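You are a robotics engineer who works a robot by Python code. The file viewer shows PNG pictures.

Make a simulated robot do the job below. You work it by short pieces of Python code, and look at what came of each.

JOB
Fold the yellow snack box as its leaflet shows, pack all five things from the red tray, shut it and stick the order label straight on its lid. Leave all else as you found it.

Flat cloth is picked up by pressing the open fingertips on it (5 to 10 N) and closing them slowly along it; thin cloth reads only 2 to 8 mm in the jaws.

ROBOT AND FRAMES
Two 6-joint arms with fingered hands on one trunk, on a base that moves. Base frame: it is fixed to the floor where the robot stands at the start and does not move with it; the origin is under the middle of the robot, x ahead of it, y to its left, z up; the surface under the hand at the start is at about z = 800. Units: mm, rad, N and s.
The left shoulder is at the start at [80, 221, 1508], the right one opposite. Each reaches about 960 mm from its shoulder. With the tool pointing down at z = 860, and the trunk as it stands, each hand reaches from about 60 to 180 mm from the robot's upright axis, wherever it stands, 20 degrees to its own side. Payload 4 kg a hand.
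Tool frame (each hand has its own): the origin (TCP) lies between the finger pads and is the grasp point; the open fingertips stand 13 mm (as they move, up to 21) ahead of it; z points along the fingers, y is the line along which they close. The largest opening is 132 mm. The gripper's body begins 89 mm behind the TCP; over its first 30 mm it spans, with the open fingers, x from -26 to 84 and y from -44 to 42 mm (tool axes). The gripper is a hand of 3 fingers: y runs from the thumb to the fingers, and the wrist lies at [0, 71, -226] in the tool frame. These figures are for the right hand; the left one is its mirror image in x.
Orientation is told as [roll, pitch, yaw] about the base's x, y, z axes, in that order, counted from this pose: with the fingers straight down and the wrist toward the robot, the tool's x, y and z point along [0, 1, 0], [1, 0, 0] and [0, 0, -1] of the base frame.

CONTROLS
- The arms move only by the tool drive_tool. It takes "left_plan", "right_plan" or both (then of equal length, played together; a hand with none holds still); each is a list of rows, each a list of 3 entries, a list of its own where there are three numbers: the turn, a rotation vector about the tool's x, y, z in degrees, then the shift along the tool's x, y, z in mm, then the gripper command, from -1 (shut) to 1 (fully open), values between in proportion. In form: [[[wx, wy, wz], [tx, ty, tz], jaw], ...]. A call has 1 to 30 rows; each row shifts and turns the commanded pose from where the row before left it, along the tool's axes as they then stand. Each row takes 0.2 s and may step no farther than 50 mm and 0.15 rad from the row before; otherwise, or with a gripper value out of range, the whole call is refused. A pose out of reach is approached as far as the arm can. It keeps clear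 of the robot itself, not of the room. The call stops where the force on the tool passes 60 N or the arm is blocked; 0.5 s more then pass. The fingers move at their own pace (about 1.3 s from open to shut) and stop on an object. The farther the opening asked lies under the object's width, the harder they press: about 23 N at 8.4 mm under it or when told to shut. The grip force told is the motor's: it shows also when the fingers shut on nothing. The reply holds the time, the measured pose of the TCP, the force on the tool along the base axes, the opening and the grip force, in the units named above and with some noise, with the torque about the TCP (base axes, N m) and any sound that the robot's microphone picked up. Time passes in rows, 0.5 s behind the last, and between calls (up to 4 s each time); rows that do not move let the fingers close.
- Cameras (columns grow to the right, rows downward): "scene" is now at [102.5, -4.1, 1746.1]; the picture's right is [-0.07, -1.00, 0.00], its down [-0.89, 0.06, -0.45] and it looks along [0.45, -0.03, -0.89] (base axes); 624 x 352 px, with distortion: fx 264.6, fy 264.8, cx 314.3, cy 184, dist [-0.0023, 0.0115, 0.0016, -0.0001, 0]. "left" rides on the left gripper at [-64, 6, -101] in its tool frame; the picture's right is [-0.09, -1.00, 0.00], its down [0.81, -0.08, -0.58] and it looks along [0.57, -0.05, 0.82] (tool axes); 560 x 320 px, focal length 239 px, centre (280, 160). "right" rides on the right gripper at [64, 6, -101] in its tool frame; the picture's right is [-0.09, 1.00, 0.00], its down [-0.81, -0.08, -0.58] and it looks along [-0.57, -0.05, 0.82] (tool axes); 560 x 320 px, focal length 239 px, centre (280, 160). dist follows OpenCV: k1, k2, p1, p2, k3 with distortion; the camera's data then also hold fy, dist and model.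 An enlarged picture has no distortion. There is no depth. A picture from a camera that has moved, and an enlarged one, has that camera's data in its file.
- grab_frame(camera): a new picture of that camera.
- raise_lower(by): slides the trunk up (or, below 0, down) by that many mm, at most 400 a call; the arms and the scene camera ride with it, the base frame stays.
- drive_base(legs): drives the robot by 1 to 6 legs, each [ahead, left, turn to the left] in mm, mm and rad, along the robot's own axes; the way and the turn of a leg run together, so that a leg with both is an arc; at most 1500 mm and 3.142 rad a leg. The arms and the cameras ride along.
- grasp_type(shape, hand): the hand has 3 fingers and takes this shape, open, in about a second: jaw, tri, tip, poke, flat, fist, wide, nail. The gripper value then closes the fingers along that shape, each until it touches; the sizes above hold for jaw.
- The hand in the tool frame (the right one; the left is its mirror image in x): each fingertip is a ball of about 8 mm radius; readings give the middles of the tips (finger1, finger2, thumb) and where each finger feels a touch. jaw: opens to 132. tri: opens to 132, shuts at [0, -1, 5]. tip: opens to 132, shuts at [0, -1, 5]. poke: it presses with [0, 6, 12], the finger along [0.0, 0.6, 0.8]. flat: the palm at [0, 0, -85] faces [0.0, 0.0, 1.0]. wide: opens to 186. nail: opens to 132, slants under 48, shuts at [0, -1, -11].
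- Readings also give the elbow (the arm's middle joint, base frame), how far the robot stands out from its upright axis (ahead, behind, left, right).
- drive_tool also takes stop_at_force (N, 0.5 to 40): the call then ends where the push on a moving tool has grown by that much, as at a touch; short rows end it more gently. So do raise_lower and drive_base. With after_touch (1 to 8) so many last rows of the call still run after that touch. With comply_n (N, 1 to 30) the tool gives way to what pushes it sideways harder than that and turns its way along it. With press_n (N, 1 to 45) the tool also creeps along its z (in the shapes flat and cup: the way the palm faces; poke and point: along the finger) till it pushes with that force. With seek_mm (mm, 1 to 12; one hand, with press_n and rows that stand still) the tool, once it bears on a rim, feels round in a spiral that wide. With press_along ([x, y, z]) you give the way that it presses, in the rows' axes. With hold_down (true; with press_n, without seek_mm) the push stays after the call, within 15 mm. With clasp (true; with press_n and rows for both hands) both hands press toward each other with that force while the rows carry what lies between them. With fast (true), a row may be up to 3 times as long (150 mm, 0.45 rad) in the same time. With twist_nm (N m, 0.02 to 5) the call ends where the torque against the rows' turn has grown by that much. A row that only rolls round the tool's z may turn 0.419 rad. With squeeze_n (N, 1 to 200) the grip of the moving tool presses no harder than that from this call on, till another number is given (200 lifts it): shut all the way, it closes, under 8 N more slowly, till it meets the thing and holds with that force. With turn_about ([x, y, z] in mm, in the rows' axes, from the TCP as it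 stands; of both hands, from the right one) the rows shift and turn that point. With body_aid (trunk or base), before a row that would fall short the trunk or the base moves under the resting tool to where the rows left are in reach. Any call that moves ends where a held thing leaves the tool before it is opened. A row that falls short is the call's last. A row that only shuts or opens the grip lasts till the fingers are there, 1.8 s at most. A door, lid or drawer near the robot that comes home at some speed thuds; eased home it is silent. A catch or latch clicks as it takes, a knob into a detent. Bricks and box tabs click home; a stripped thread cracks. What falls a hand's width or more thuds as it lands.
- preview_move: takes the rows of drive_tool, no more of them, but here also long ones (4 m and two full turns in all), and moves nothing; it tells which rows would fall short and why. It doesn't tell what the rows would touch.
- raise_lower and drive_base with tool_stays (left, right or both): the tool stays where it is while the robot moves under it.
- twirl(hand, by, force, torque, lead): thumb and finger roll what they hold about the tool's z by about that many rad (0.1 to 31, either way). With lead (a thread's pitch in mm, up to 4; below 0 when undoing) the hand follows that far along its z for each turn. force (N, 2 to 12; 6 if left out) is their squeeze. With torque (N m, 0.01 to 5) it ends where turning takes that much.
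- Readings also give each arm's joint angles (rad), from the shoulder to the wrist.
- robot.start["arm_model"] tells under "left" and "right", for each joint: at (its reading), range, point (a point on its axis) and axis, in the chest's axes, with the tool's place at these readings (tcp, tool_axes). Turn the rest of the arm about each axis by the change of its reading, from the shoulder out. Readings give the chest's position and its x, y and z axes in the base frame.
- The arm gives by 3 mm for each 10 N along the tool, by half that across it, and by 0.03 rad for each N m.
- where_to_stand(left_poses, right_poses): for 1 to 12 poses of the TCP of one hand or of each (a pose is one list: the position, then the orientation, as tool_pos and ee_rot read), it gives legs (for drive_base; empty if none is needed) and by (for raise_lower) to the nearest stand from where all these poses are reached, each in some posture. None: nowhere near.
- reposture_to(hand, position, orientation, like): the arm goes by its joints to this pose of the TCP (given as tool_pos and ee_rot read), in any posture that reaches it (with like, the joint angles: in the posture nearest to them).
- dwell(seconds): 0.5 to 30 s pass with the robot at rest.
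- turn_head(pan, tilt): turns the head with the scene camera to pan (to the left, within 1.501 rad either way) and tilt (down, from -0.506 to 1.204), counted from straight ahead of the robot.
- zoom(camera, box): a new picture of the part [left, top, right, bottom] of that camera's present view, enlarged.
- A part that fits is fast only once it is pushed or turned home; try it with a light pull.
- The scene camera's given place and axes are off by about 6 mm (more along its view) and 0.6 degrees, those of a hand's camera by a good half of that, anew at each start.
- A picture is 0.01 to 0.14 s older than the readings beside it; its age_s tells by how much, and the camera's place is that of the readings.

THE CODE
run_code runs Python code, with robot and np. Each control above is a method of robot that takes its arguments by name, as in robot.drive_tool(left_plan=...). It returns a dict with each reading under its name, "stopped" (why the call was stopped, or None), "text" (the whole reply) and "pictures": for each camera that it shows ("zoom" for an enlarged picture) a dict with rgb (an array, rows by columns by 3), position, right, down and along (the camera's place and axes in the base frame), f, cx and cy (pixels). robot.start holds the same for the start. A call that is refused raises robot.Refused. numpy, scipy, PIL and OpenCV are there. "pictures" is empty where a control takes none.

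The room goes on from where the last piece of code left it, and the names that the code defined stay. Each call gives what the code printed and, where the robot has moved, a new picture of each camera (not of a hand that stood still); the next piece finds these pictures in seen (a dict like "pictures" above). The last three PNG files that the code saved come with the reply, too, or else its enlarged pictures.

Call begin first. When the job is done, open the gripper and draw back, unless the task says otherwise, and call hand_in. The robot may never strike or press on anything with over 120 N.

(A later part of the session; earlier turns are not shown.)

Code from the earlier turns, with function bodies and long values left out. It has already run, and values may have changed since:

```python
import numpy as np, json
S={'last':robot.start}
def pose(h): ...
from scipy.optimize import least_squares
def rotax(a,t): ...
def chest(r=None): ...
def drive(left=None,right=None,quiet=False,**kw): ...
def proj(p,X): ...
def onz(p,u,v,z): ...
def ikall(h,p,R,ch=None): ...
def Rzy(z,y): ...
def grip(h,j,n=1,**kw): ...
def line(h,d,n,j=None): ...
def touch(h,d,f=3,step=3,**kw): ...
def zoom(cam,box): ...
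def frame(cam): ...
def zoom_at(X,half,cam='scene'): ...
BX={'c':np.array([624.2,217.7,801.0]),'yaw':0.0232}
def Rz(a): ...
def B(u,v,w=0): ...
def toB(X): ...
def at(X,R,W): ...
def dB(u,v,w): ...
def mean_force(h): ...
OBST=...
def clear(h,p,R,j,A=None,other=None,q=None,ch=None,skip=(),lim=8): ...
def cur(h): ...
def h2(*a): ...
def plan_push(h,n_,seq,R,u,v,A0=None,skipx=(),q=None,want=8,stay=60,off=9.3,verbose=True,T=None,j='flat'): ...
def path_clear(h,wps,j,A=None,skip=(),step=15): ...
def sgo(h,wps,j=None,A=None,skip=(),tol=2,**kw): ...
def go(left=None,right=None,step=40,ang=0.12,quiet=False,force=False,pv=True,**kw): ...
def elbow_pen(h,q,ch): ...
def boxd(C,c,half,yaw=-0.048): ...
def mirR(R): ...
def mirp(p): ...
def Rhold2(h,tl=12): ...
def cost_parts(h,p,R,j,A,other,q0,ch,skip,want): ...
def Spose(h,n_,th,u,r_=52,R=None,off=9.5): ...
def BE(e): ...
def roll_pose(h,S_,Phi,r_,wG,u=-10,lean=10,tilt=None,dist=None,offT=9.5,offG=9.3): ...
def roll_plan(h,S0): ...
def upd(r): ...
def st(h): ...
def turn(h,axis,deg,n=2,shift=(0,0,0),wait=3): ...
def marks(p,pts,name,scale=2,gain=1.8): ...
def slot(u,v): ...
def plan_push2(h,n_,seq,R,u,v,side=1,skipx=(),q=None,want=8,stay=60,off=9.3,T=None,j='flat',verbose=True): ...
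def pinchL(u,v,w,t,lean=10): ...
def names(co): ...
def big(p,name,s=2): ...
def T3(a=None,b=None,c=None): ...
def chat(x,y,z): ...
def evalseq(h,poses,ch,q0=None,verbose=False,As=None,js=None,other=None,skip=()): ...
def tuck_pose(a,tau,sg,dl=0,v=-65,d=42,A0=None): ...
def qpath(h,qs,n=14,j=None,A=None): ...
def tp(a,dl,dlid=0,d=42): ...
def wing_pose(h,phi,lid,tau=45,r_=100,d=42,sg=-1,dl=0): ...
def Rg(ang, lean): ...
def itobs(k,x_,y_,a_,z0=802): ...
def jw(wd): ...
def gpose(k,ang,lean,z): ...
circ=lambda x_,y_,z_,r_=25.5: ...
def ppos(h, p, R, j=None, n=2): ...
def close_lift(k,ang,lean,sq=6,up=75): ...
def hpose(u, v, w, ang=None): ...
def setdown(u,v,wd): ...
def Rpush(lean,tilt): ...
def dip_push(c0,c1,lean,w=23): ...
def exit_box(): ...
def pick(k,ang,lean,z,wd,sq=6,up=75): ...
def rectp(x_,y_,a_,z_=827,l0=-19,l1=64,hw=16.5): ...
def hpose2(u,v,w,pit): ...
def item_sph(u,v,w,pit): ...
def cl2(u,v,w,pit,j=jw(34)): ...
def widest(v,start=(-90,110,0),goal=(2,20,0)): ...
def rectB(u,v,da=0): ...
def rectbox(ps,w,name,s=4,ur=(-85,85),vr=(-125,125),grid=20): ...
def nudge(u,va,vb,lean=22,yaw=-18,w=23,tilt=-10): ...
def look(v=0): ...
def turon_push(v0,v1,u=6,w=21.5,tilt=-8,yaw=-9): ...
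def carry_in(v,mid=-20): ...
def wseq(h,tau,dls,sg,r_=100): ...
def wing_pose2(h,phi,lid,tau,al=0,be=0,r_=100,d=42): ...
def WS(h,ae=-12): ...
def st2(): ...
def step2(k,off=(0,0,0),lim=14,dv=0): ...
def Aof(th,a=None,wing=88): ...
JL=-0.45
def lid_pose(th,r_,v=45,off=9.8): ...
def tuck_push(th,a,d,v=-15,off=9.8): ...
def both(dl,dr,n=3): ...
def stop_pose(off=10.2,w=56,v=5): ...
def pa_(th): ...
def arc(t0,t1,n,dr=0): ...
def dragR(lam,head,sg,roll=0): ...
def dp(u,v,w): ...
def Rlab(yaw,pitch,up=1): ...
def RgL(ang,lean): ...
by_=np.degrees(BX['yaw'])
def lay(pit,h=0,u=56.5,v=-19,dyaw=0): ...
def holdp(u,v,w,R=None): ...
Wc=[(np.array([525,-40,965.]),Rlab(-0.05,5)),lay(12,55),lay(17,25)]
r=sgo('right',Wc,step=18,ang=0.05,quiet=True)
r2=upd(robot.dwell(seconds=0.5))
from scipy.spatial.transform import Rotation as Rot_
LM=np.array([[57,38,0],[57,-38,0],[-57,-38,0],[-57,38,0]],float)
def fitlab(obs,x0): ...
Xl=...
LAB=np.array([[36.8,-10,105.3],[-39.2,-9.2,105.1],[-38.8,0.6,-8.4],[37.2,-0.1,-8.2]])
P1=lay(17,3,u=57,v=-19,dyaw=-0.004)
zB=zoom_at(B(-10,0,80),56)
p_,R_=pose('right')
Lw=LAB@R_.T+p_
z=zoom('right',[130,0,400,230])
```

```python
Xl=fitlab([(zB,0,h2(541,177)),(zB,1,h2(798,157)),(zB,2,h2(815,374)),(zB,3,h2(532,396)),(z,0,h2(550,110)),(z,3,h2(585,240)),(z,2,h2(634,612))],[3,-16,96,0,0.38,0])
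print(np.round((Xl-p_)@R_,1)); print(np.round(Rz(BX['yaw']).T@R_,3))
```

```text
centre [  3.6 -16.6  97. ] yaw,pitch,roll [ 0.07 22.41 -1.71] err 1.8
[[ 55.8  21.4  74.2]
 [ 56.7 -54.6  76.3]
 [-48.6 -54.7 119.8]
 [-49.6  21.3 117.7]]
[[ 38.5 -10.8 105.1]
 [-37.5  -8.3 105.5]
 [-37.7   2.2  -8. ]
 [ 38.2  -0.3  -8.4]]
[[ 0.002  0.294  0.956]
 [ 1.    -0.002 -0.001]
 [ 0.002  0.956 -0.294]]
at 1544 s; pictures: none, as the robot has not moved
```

```python
LAB=(Xl-p_)@R_; FAR=LAB[:2].mean(0)
ax=(Xl[0]+Xl[1]-Xl[2]-Xl[3]); ax/=np.linalg.norm(ax)
RP=rotax(ax,np.radians(1.6))@R_
def lay2(h,u=56.5,v=-18.5): return at(B(u,v,72+h),RP,FAR),RP
go(right=[lay2(3)],step=2,quiet=True); go(right=[lay2(-1.0)],step=1.5,quiet=True); upd(robot.dwell(seconds=0.5)); st('right'); print(np.round(toB(lay2(-1)[0]),1))
zB=zoom_at(B(-10,0,80),56); p_,R_=pose('right'); Lw=LAB@R_.T+p_; print(np.round([toB(x) for x in Lw],1))
big(zB,'a.png',2); z=zoom('right',[130,0,400,230]); big(z,'b.png',2)
```

```text
[-40.9 -19.6 112. ] F [ 0.2 -0.1  0.1] w 0.0 gf 12.0
[-41.3 -18.9 111.1]
[[ 57.   18.6  71.9]
 [ 56.9 -57.4  71.9]
 [-48.5 -57.3 115.4]
 [-48.4  18.7 115.3]]
at 1546 s; pictures: scene, right, a.png, b.png
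```

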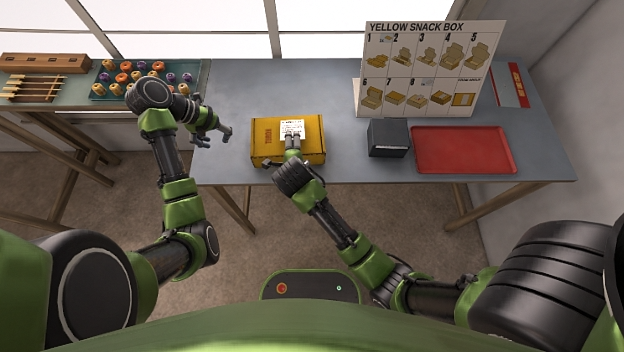

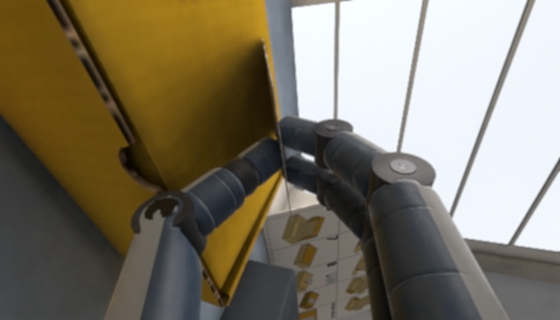

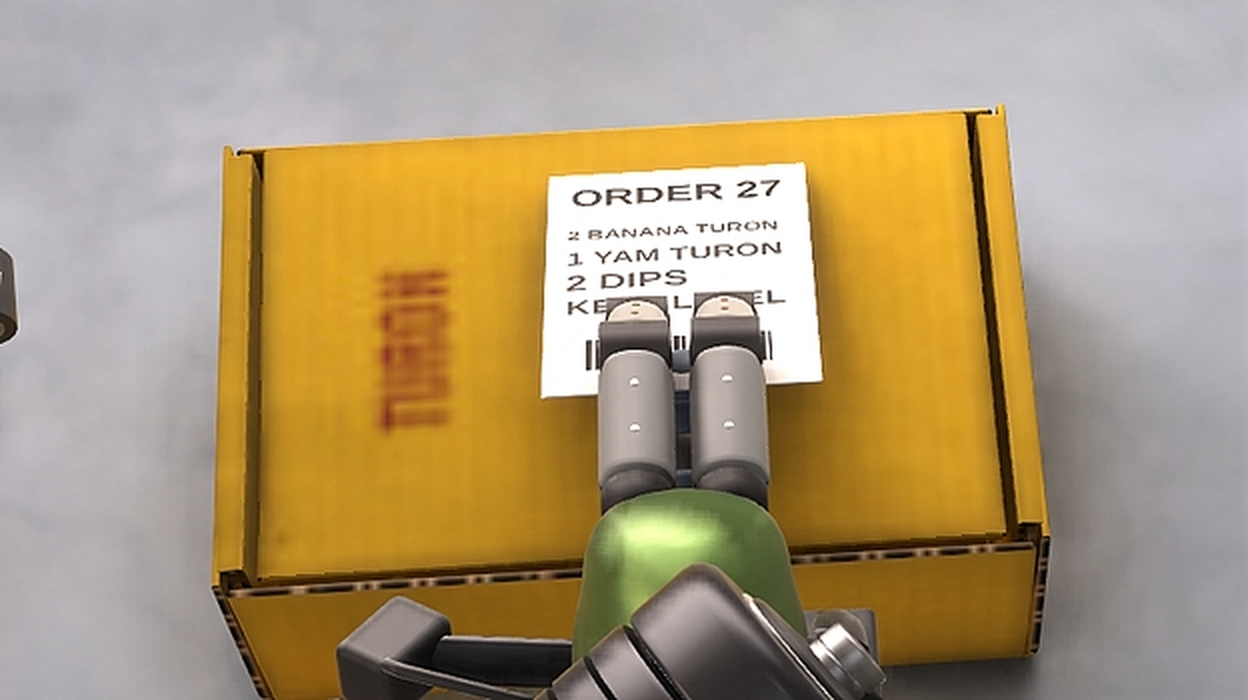

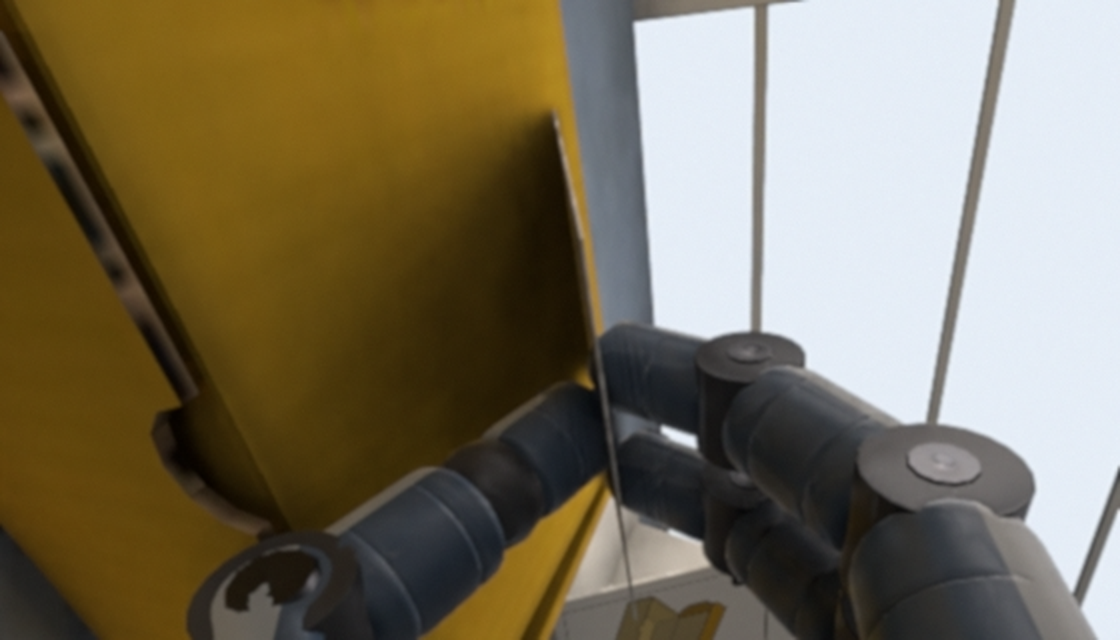

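```python
drive(right=line('right',[0,0,-1.5],1),quiet=True)
RH=RgL(by_-10,15)
Wl=[holdp(40,120,135),holdp(47,-19,125),holdp(47,-19,96)]
print(path_clear('left',Wl,JL))
r=sgo('left',Wl,step=20,quiet=True); ppos('left',*Wl[-1]); st2()
pl_=frame('left'); big(pl_,'l.png'); z=zoom('right',[130,0,400,230]); big(z,'b.png',2)
p2,R2=pose('left'); print(np.round([toB(x) for x in np.array(S['last']['left_fingertips'])@R2.T+p2],1))
```

```text
{}
   l [ 51.9 -43.9 103.8] F [ 0.3 -0.2  0.1] w 36.6   r [-40.5 -19.7 111.2] F [ 0.2 -0.   0. ] w 0.2
[[ 68.9 -20.9 100.9]
 [ 46.1 -16.6  95.8]
 [ 48.1 -72.  100. ]]
at 1552 s; pictures: scene, left, l.png, b.png
```

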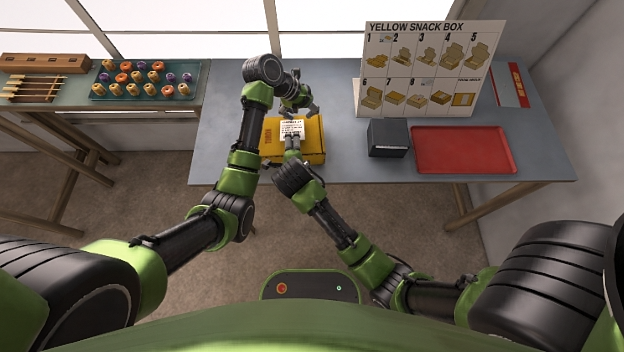

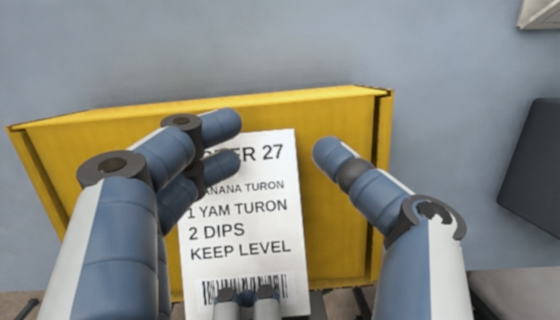

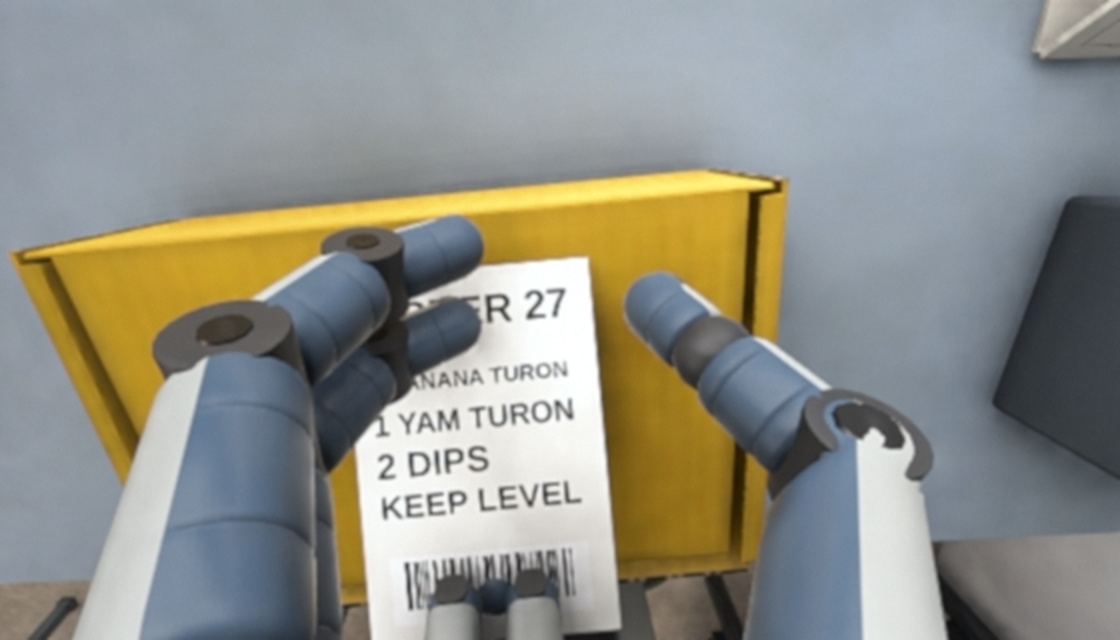

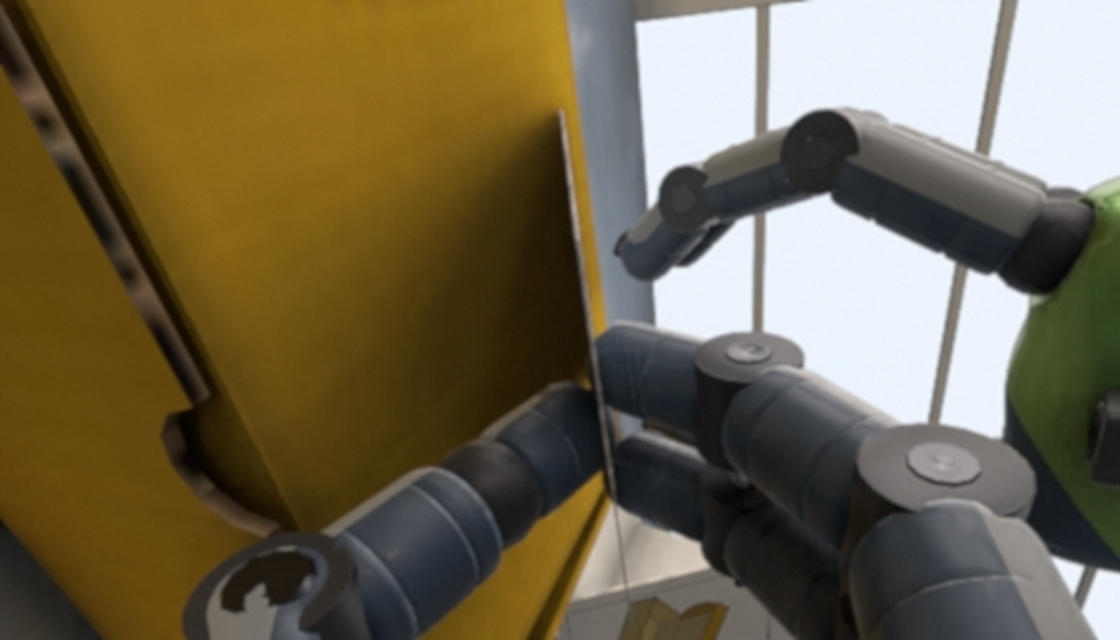

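```python
drive(left=line('left',dB(1,-2,-7),3),quiet=True)
r=touch('left',[0,0,-7],f=1.2,step=1,quiet=True); print(r['stopped'])
p2,R2=pose('left'); paL=(R2.T@np.array([0,0,-1.])).tolist()
r=drive(left=line('left',[0,0,0],5),press_n=2,press_along=paL,hold_down=True,quiet=True); print(r['stopped']); st2()
p2,R2=pose('left'); print(np.round([toB(x) for x in np.array(S['last']['left_fingertips'])@R2.T+p2],1), S['last'].get('left_touch'))
z=zoom('right',[130,0,400,230]); big(z,'b.png',2); zB=zoom_at(B(-10,0,80),56); big(zB,'a.png',2)
```

```text
stopped in row 5 (left hand): the force on the tool changed by as much as was asked; the commanded pose now lies on the row's line, as far along as the tool got
None
   l [ 51.4 -46.2  95.9] F [ 0.5 -0.4  2.5] w 36.1   r [-40.6 -19.7 111.1] F [ 0.1  0.3 -0. ] w 0.2
[[ 68.5 -23.2  93. ]
 [ 45.7 -18.9  88. ]
 [ 47.7 -74.3  92.1]] [None, [15.8, 25.3, 14.9], None]
at 1556 s; pictures: scene, left, b.png, a.png
```

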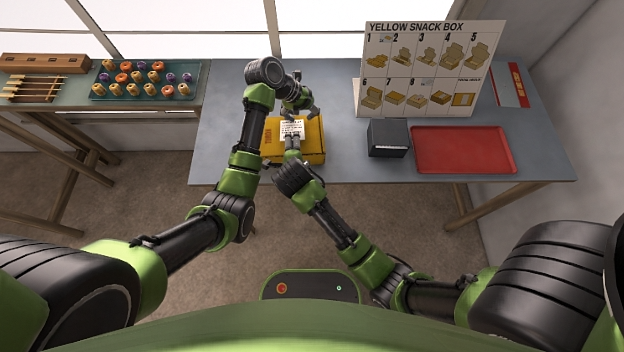

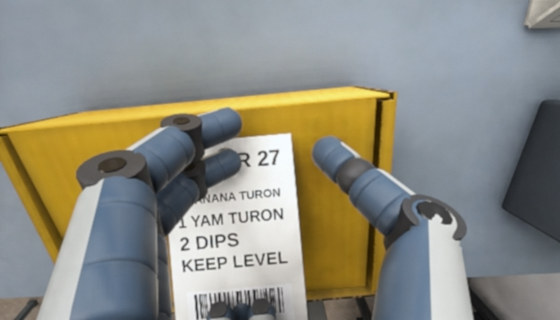

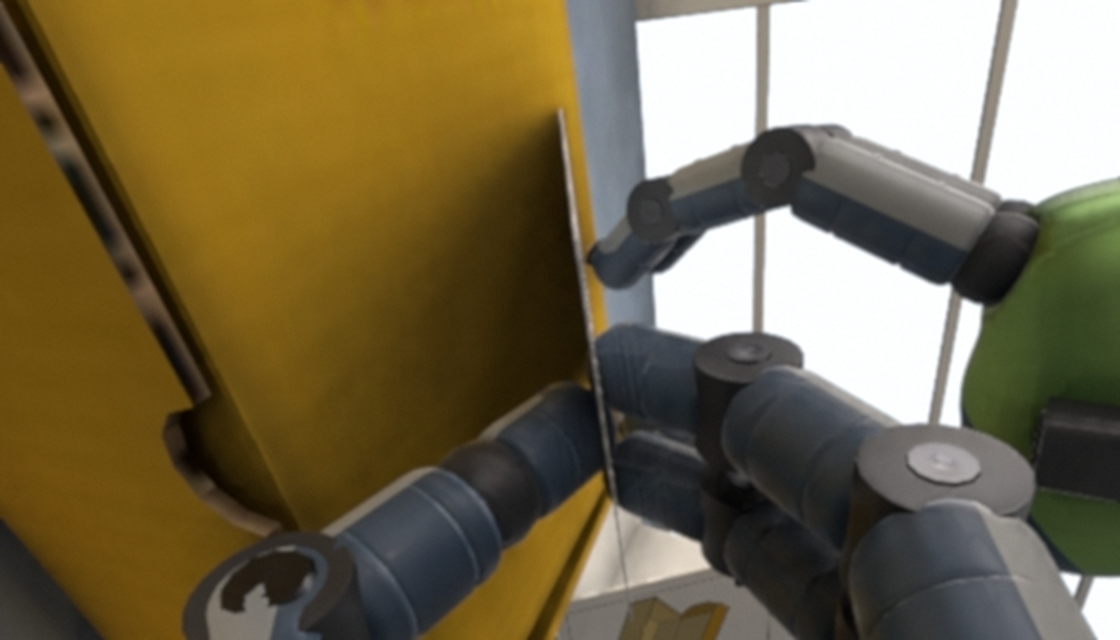

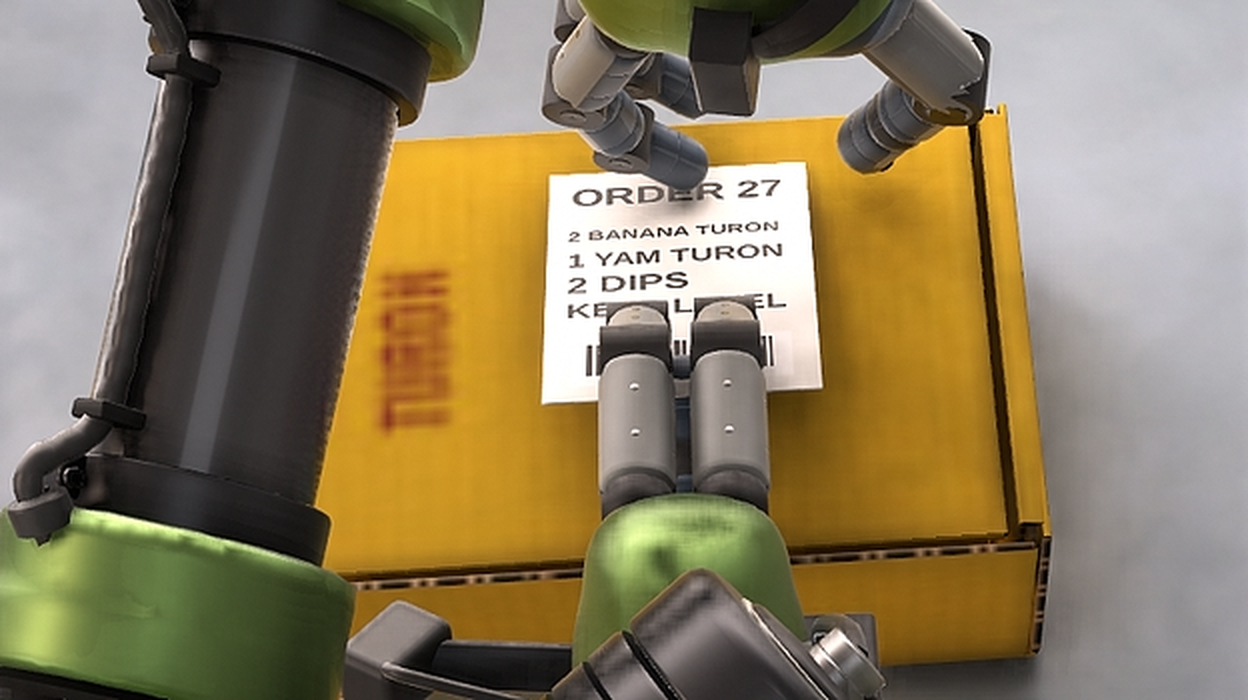

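```python
grip('right',-0.88,2); st2()
r=drive(right=line('right',dB(-6,0,0),4),quiet=True); st2(); print(S['last'].get('right_touch'))
z=zoom('right',[130,0,400,230]); big(z,'b.png',2); zB=zoom_at(B(-10,0,80),56); big(zB,'a.png',2)
```

```text
l [ 51.3 -46.2  95.8] F [-0.  -0.4  2.4] w 36.1   r [-40.6 -19.8 111.1] F [-0.1 -0.  -0.3] w 8.5
   l [ 51.2 -45.9  95.7] F [-0.4  0.4  2. ] w 36.3   r [-45.9 -18.6 110.1] F [-0.2  0.2  0.1] w 8.9
[None, None, [0.6, -3.3, 3.9]]
at 1560 s; pictures: scene, right, b.png, a.png
```

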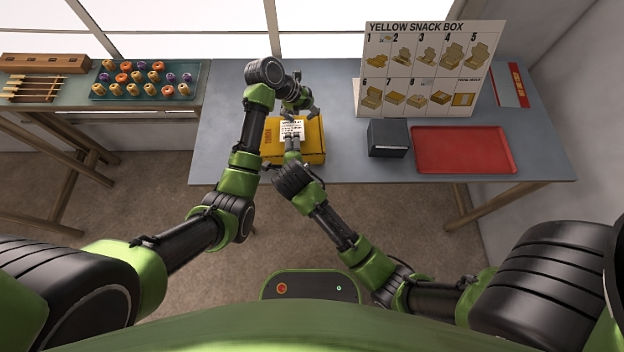

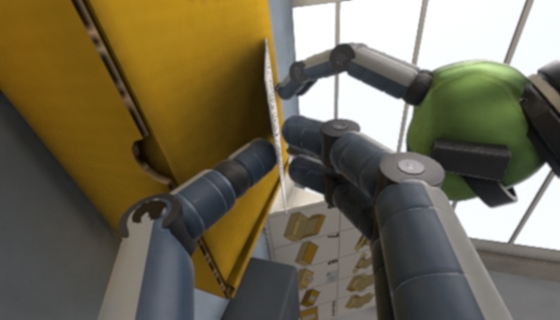

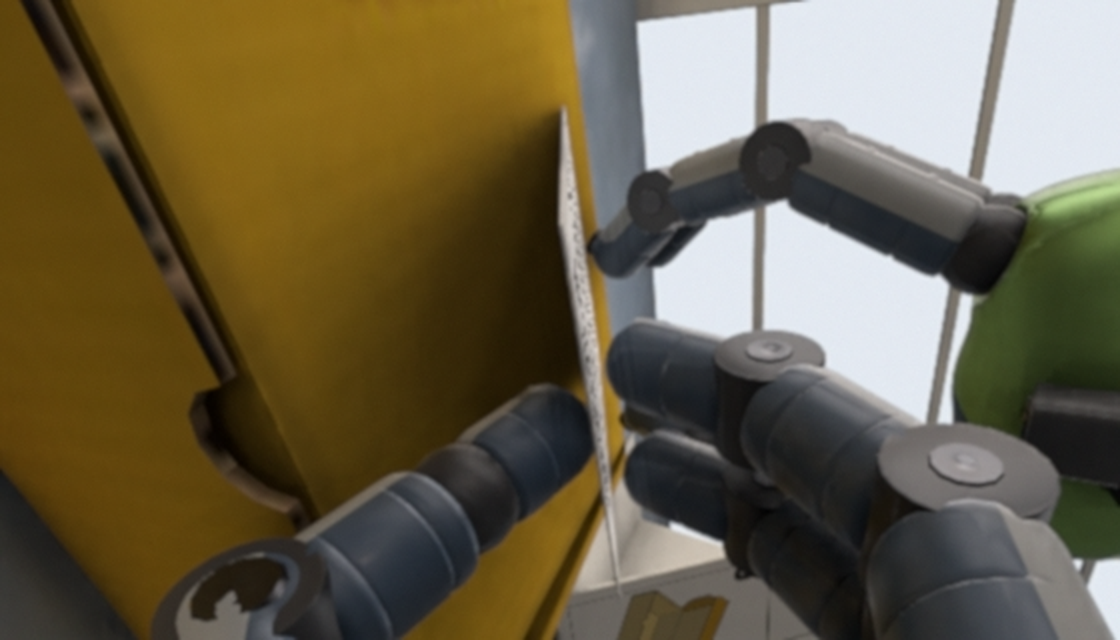

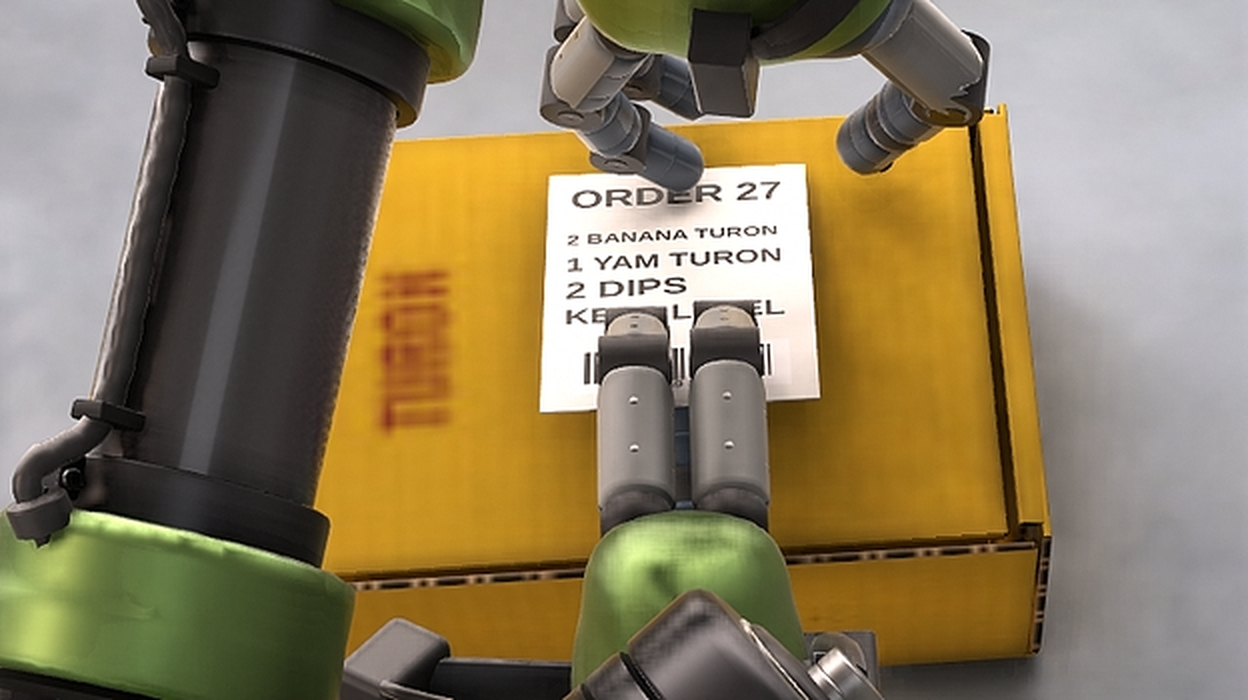

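```python
p_,R_=pose('right')
for d in ((-5,-3),(-10,-6),(-16,-9),(-24,-12),(-45,-10)):
    print(d,clear('right',p_+dB(d[0],0,d[1]),R_,-0.88,None,lim=12)[1])
rows=line('right',dB(-16,0,-9),14)
r=drive(right=rows,quiet=True); st2(); print(S['last'].get('right_touch'))
z=zoom('right',[130,0,400,230]); big(z,'b.png',2); zB=zoom_at(B(-10,0,80),56); big(zB,'a.png',2)
```

```text
(-5, -3) {'F': (3.1, 't1'), 'lid': (7.1, 't1'), 'tuck': (7.1, 't1')}
(-10, -6) {'F': (3.2, 't1'), 'lid': (5.5, 't1'), 'tuck': (5.5, 't1')}
(-16, -9) {'F': (1.1, 't1'), 'lid': (5.3, 't1'), 'tuck': (5.3, 't1')}
(-24, -12) {'F': (2.1, 't2'), 'lid': (5.7, 't2'), 'tuck': (5.7, 't2')}
(-45, -10) {}
   l [ 51.4 -47.6  92. ] F [-0.   0.3  2.6] w 35.4   r [-64.2 -17.1 100. ] F [-0.5  0.3 -0.1] w 9.3
None
at 1564 s; pictures: scene, right, b.png, a.png
```

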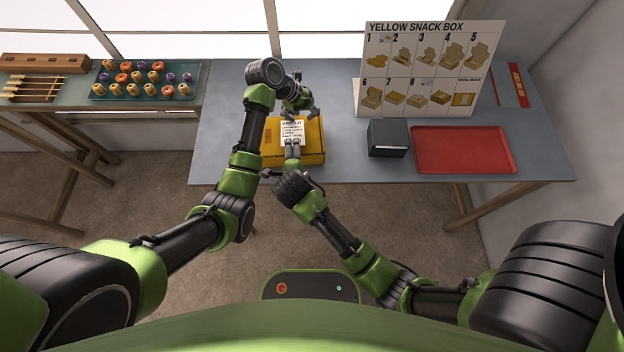

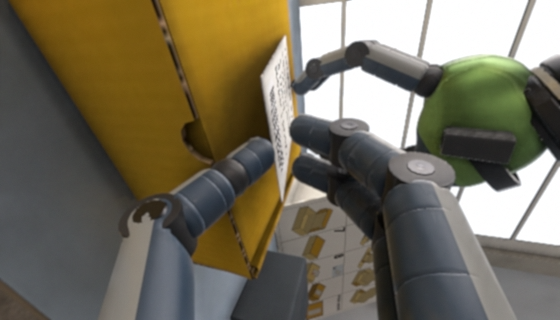

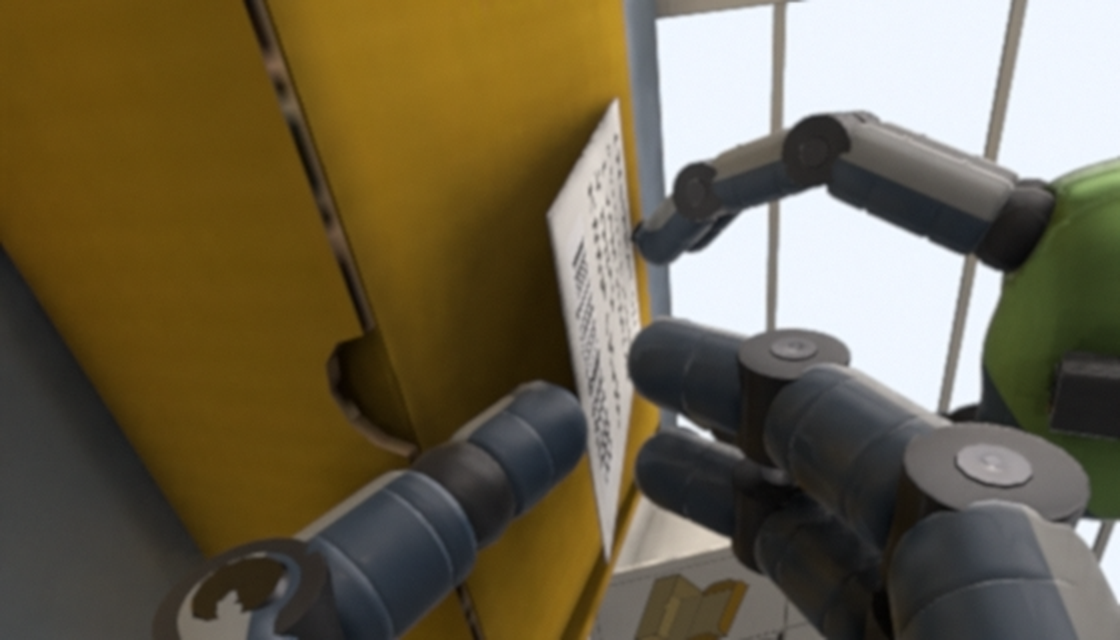

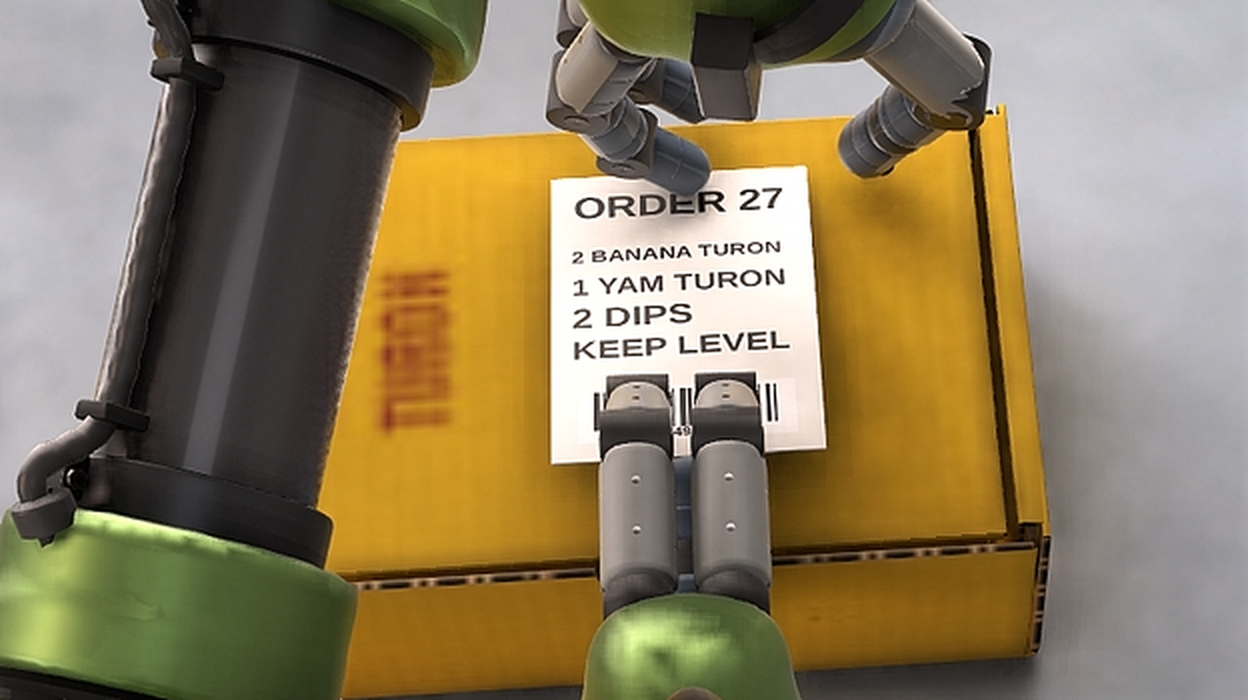

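```python
r=drive(right=line('right',dB(-8,0,-1),10),quiet=True); st2(); print(S['last'].get('right_touch'))
r=drive(right=line('right',dB(-22,0,3),6),quiet=True); upd(robot.dwell(seconds=1.5)); st2()
p2,R2=pose('left'); print(np.round([toB(x) for x in np.array(S['last']['left_fingertips'])@R2.T+p2],1), S['last'].get('left_touch'))
z=zoom('right',[130,0,400,230]); big(z,'b.png',2); zB=zoom_at(B(-10,0,80),56); big(zB,'a.png',2)
```

```text
l [ 52.6 -46.8  91.1] F [0.3 0.2 1.7] w 36.5   r [-69.9 -18.6 100.3] F [ 0.  -0.   0.3] w 9.3
None
   l [ 52.1 -47.3  91.9] F [ 0.4 -0.3  2.2] w 35.7   r [-92.3 -18.2 103. ] F [-0.2 -0.4  0.1] w 9.3
[[ 69.2 -24.3  89. ]
 [ 46.5 -20.1  83.1]
 [ 48.4 -75.4  88.1]] [None, [16.4, 25.7, 15.0], None]
at 1570 s; pictures: scene, right, b.png, a.png
```

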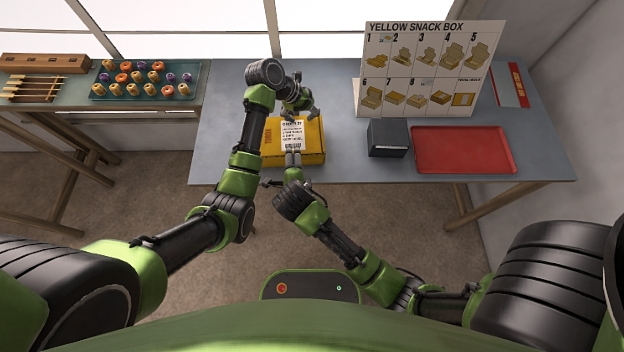

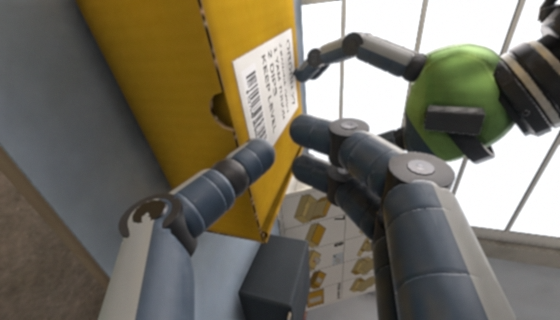

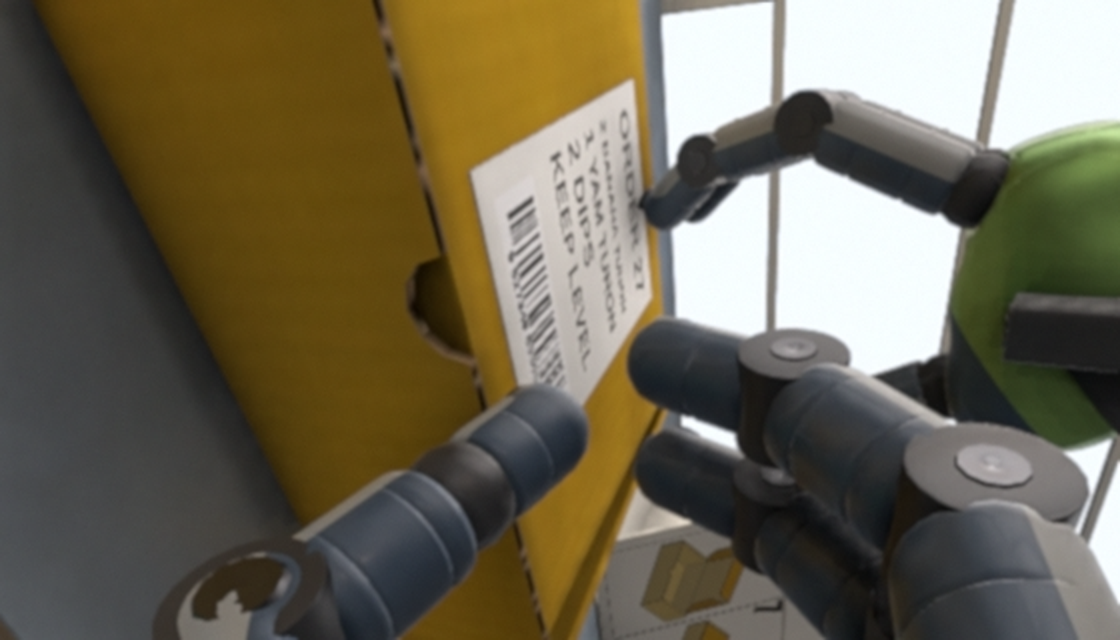

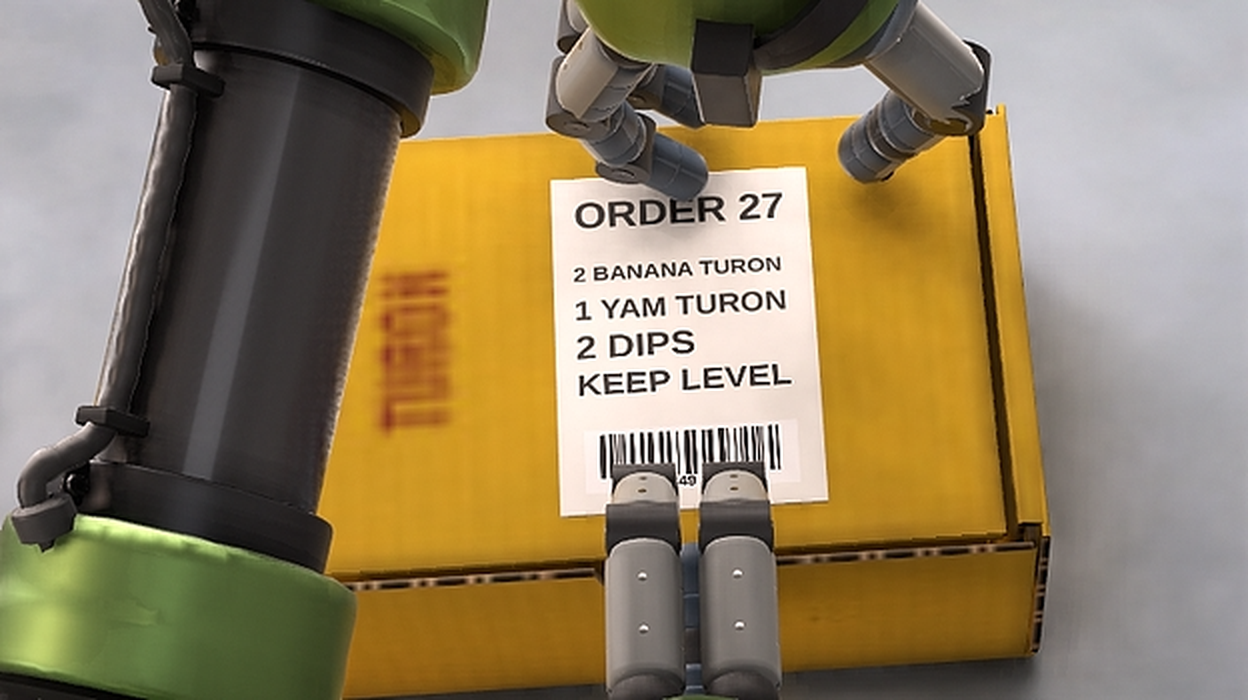

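```python
def snd(r): return [l for l in r['text'].split('\n') if any(k in l.lower() for k in ('sound','heard','click','thud'))]
r=drive(left=line('left',[0,0,0],8),press_n=7,press_along=paL,quiet=True); print(r['stopped'],snd(r),np.round(mean_force('left'),1)); st('left')
r=drive(left=line('left',[0,0,16],4),quiet=True)
p_,R_=pose('right')
Wr=[(p_+dB(-40,0,10),R_),(np.array([450,20,925.]),Rlab(-0.05,15)),(np.array([440,-90,950.]),Rlab(-0.1,15))]
print(path_clear('right',Wr,-0.88)); sgo('right',Wr,step=25,quiet=True); st2()
zB=zoom_at(B(-10,0,80),56); big(zB,'a.png',2)
```

```text
None [] [0.7 0.4 5.6]
[ 51.9 -47.3  90.6] F [0.7 0.4 5.6] w 36.2 gf 0.1
{}
   l [ 51.  -48.2 102.6] F [-0.2 -0.1  0.2] w 36.5   r [-168.9 -259.4  149.8] F [ 0.1  0.1 -0.3] w 9.3
at 1576 s; pictures: scene, right, left, a.png
```

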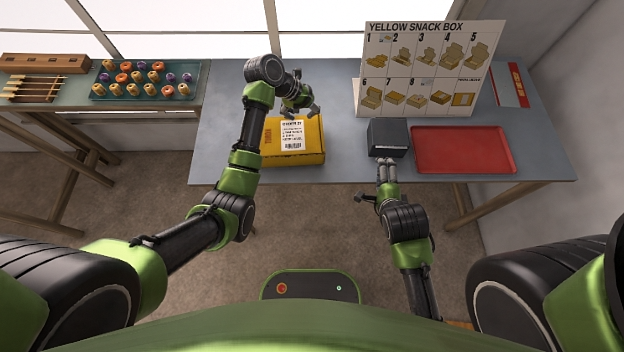

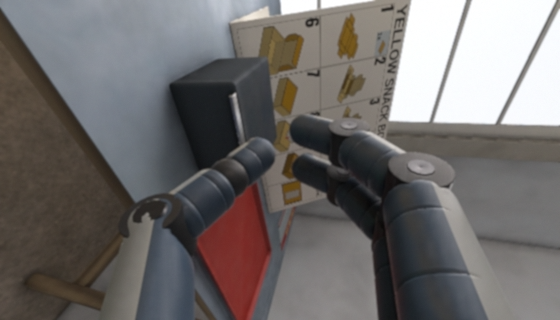

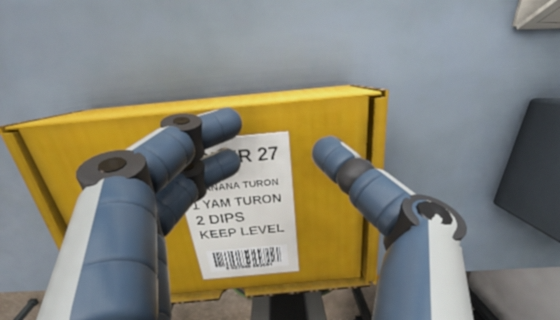

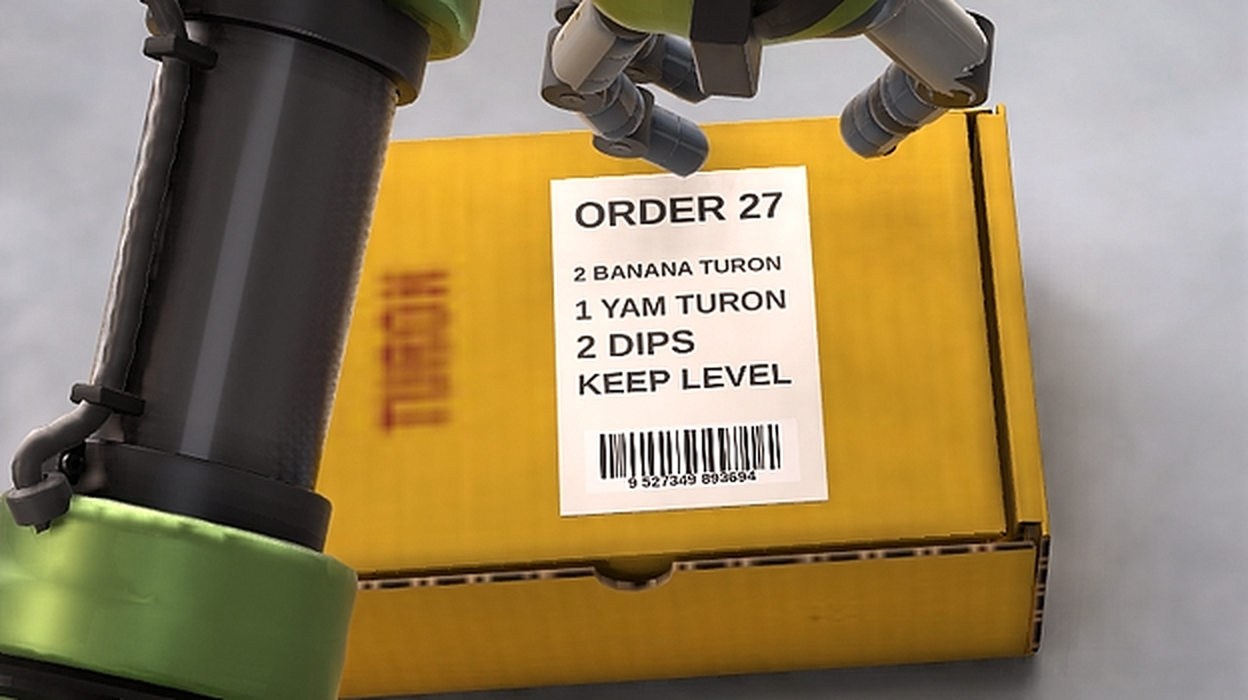

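```python
grip('left',-0.85,1); TN=np.array([12,13,5.0])
def dab(u,v,f=8):
    go(left=[holdp(u,v,92)],step=20,quiet=True)
    r=touch('left',[0,0,-16],f=1.5,step=4,quiet=True)
    pa=(pose('left')[1].T@np.array([0,0,-1.])).tolist()
    r=drive(left=line('left',[0,0,0],9),press_n=f,press_along=pa,quiet=True)
    p2,R2=pose('left'); print((u,v),np.round(toB(p2+R2@TN),1),np.round(mean_force('left'),1),[t is not None for t in (S['last'].get('left_touch') or [])],r['stopped'],snd(r))
    drive(left=line('left',[0,0,14],2),quiet=True)
for uv in ((24,-20),(0,-20),(-24,-20),(-46,-20),(-46,8),(-46,-48),(0,-48),(46,-48),(46,8),(0,8)): dab(*uv)
drive(left=line('left',[0,0,40],3),quiet=True)
zB=zoom_at(B(-10,0,80),56); big(zB,'a.png',2)
```

```text
(24, -20) [ 25.2 -18.6  81.9] [-0.   1.   6.6] [False, True, False] None []
(0, -20) [  0.5 -19.7  80.9] [-0.2  1.6  7.5] [False, True, False] None []
(-24, -20) [-25.1 -18.5  81.3] [0.  2.  7.4] [False, True, False] None []
(-46, -20) [-45.6 -20.5  79.8] [0.  1.6 7.2] [False, True, False] None []
(-46, 8) [-43.8   7.6  80. ] [0.4 1.6 7.1] [False, True, False] None []
(-46, -48) [-44.5 -48.8  78.7] [0.2 0.9 7.6] [False, True, False] None []
(0, -48) [ -0.6 -47.1  80.6] [-0.   2.   7.4] [False, True, False] None []
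(46, -48) [ 46.5 -47.   82.7] [-0.   0.8  7.4] [False, True, False] None []
(46, 8) [47.3  9.5 81.9] [0.3 1.4 7.1] [False, True, False] None []
(0, 8) [-0.7  8.4 81.9] [0.1 1.5 7.3] [False, True, False] None []
at 1634 s; pictures: scene, left, a.png
```

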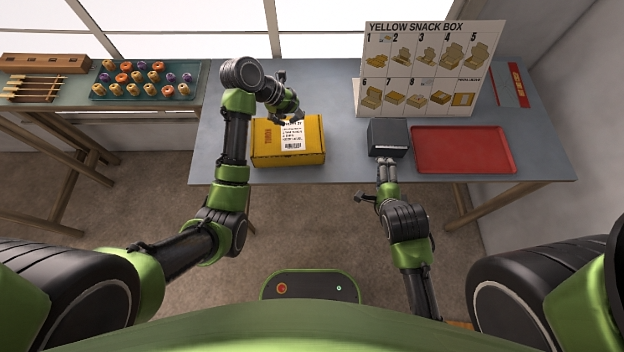

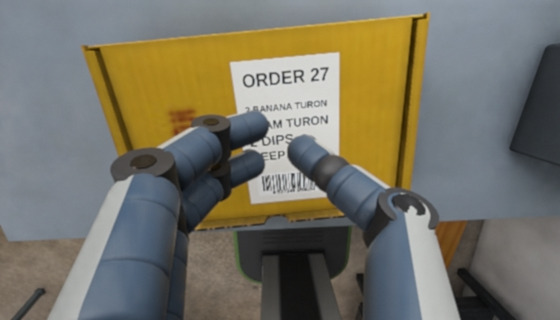

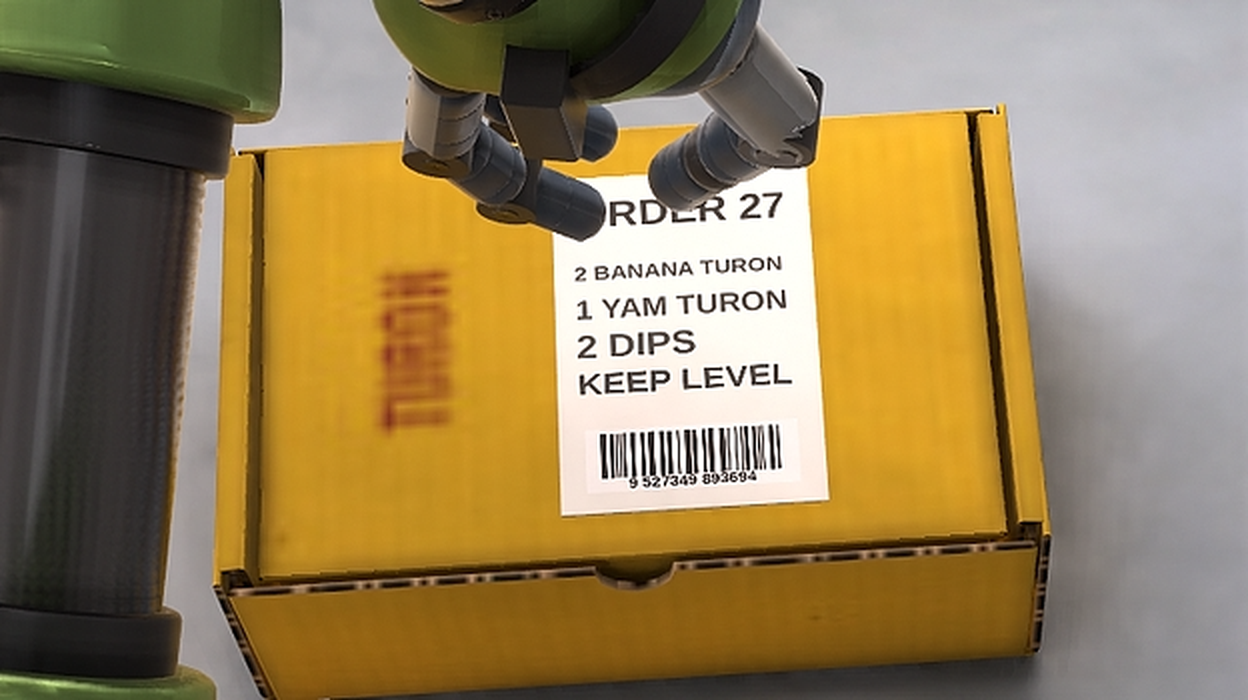

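```python
f_=dB(0,1,0); l_=np.radians(16)
RT=Rzy(f_*np.sin(l_)+[0,0,-np.cos(l_)],f_*np.cos(l_)+[0,0,np.sin(l_)])
TM=np.array([0,74,5.])
def padp(u,v,w): return at(B(u,v,w),RT,TM),RT
Wt=[(B(0,-30,165),RH,1.0),padp(0,-22,165),padp(0,-22,90)]
print(path_clear('left',Wt,1.0)); print(clear('left',*padp(0,-22,80),1.0,None,cur('right'),lim=40))
print([np.round(q,2) for q in ikall('left',*Wt[1],chest())],[np.round(q,2) for q in ikall('left',*Wt[2],chest())])
```

```text
{}
(1.0, {'lid': (1.0, 'ftip'), 'SR': (39.9, 't1'), 'table': (33.5, 'ttip')})
[array([-0.43,  0.6 ,  0.  ,  1.45,  0.38, -1.82,  2.21])] [array([-0.43,  0.54,  0.  ,  1.32,  0.37, -1.65,  2.14])]
at 1634 s; pictures: none, as the robot has not moved
```

```python
drive(left=line('left',[0,0,25],2),quiet=True)
sgo('left',Wt,j=1.0,step=20,quiet=True)
r=touch('left',[0,0,-16],f=1.5,step=2,quiet=True); print(r['stopped'])
pa=(pose('left')[1].T@np.array([0,0,-1.])).tolist()
r=drive(left=line('left',[0,0,0],4),press_n=3,press_along=pa,quiet=True); st('left'); print(S['last'].get('left_touch'), S['last']['left_fingertips'])
zb0=zoom_at(B(-10,0,80),56); big(zb0,'a.png',2)
for k in range(3):
    r=drive(left=line('left',dB(2,0,0),2)+line('left',[0,0,0],3),press_n=3,press_along=pa,quiet=True); st('left')
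drive(left=line('left',[0,0,15],3),quiet=True)
zb1=zoom_at(B(-10,0,80),56); big(zb1,'b.png',2)
```

```text
stopped in row 8 (left hand): the force on the tool changed by as much as was asked; the commanded pose now lies on the row's line, as far along as the tool got
[  0.2 -95.2  61.5] F [ 0.  -0.4  1.8] w 131.9 gf 0.1
[[-12.3, 72.5, 11.1], [10.9, 71.6, 12.5], None] [[-11.8, 74.3, 4.9], [12.0, 74.3, 4.1], [-0.1, -74.6, 5.0]]
[  2.7 -94.3  61.5] F [-1.   0.   2.5] w 132.0 gf 0.0
[  4.3 -94.7  61.5] F [-1.4  0.   3. ] w 131.7 gf 0.1
[  6.5 -94.6  61.6] F [-1.9  0.1  3.2] w 131.7 gf 0.1
at 1646 s; pictures: scene, left, a.png, b.png
```

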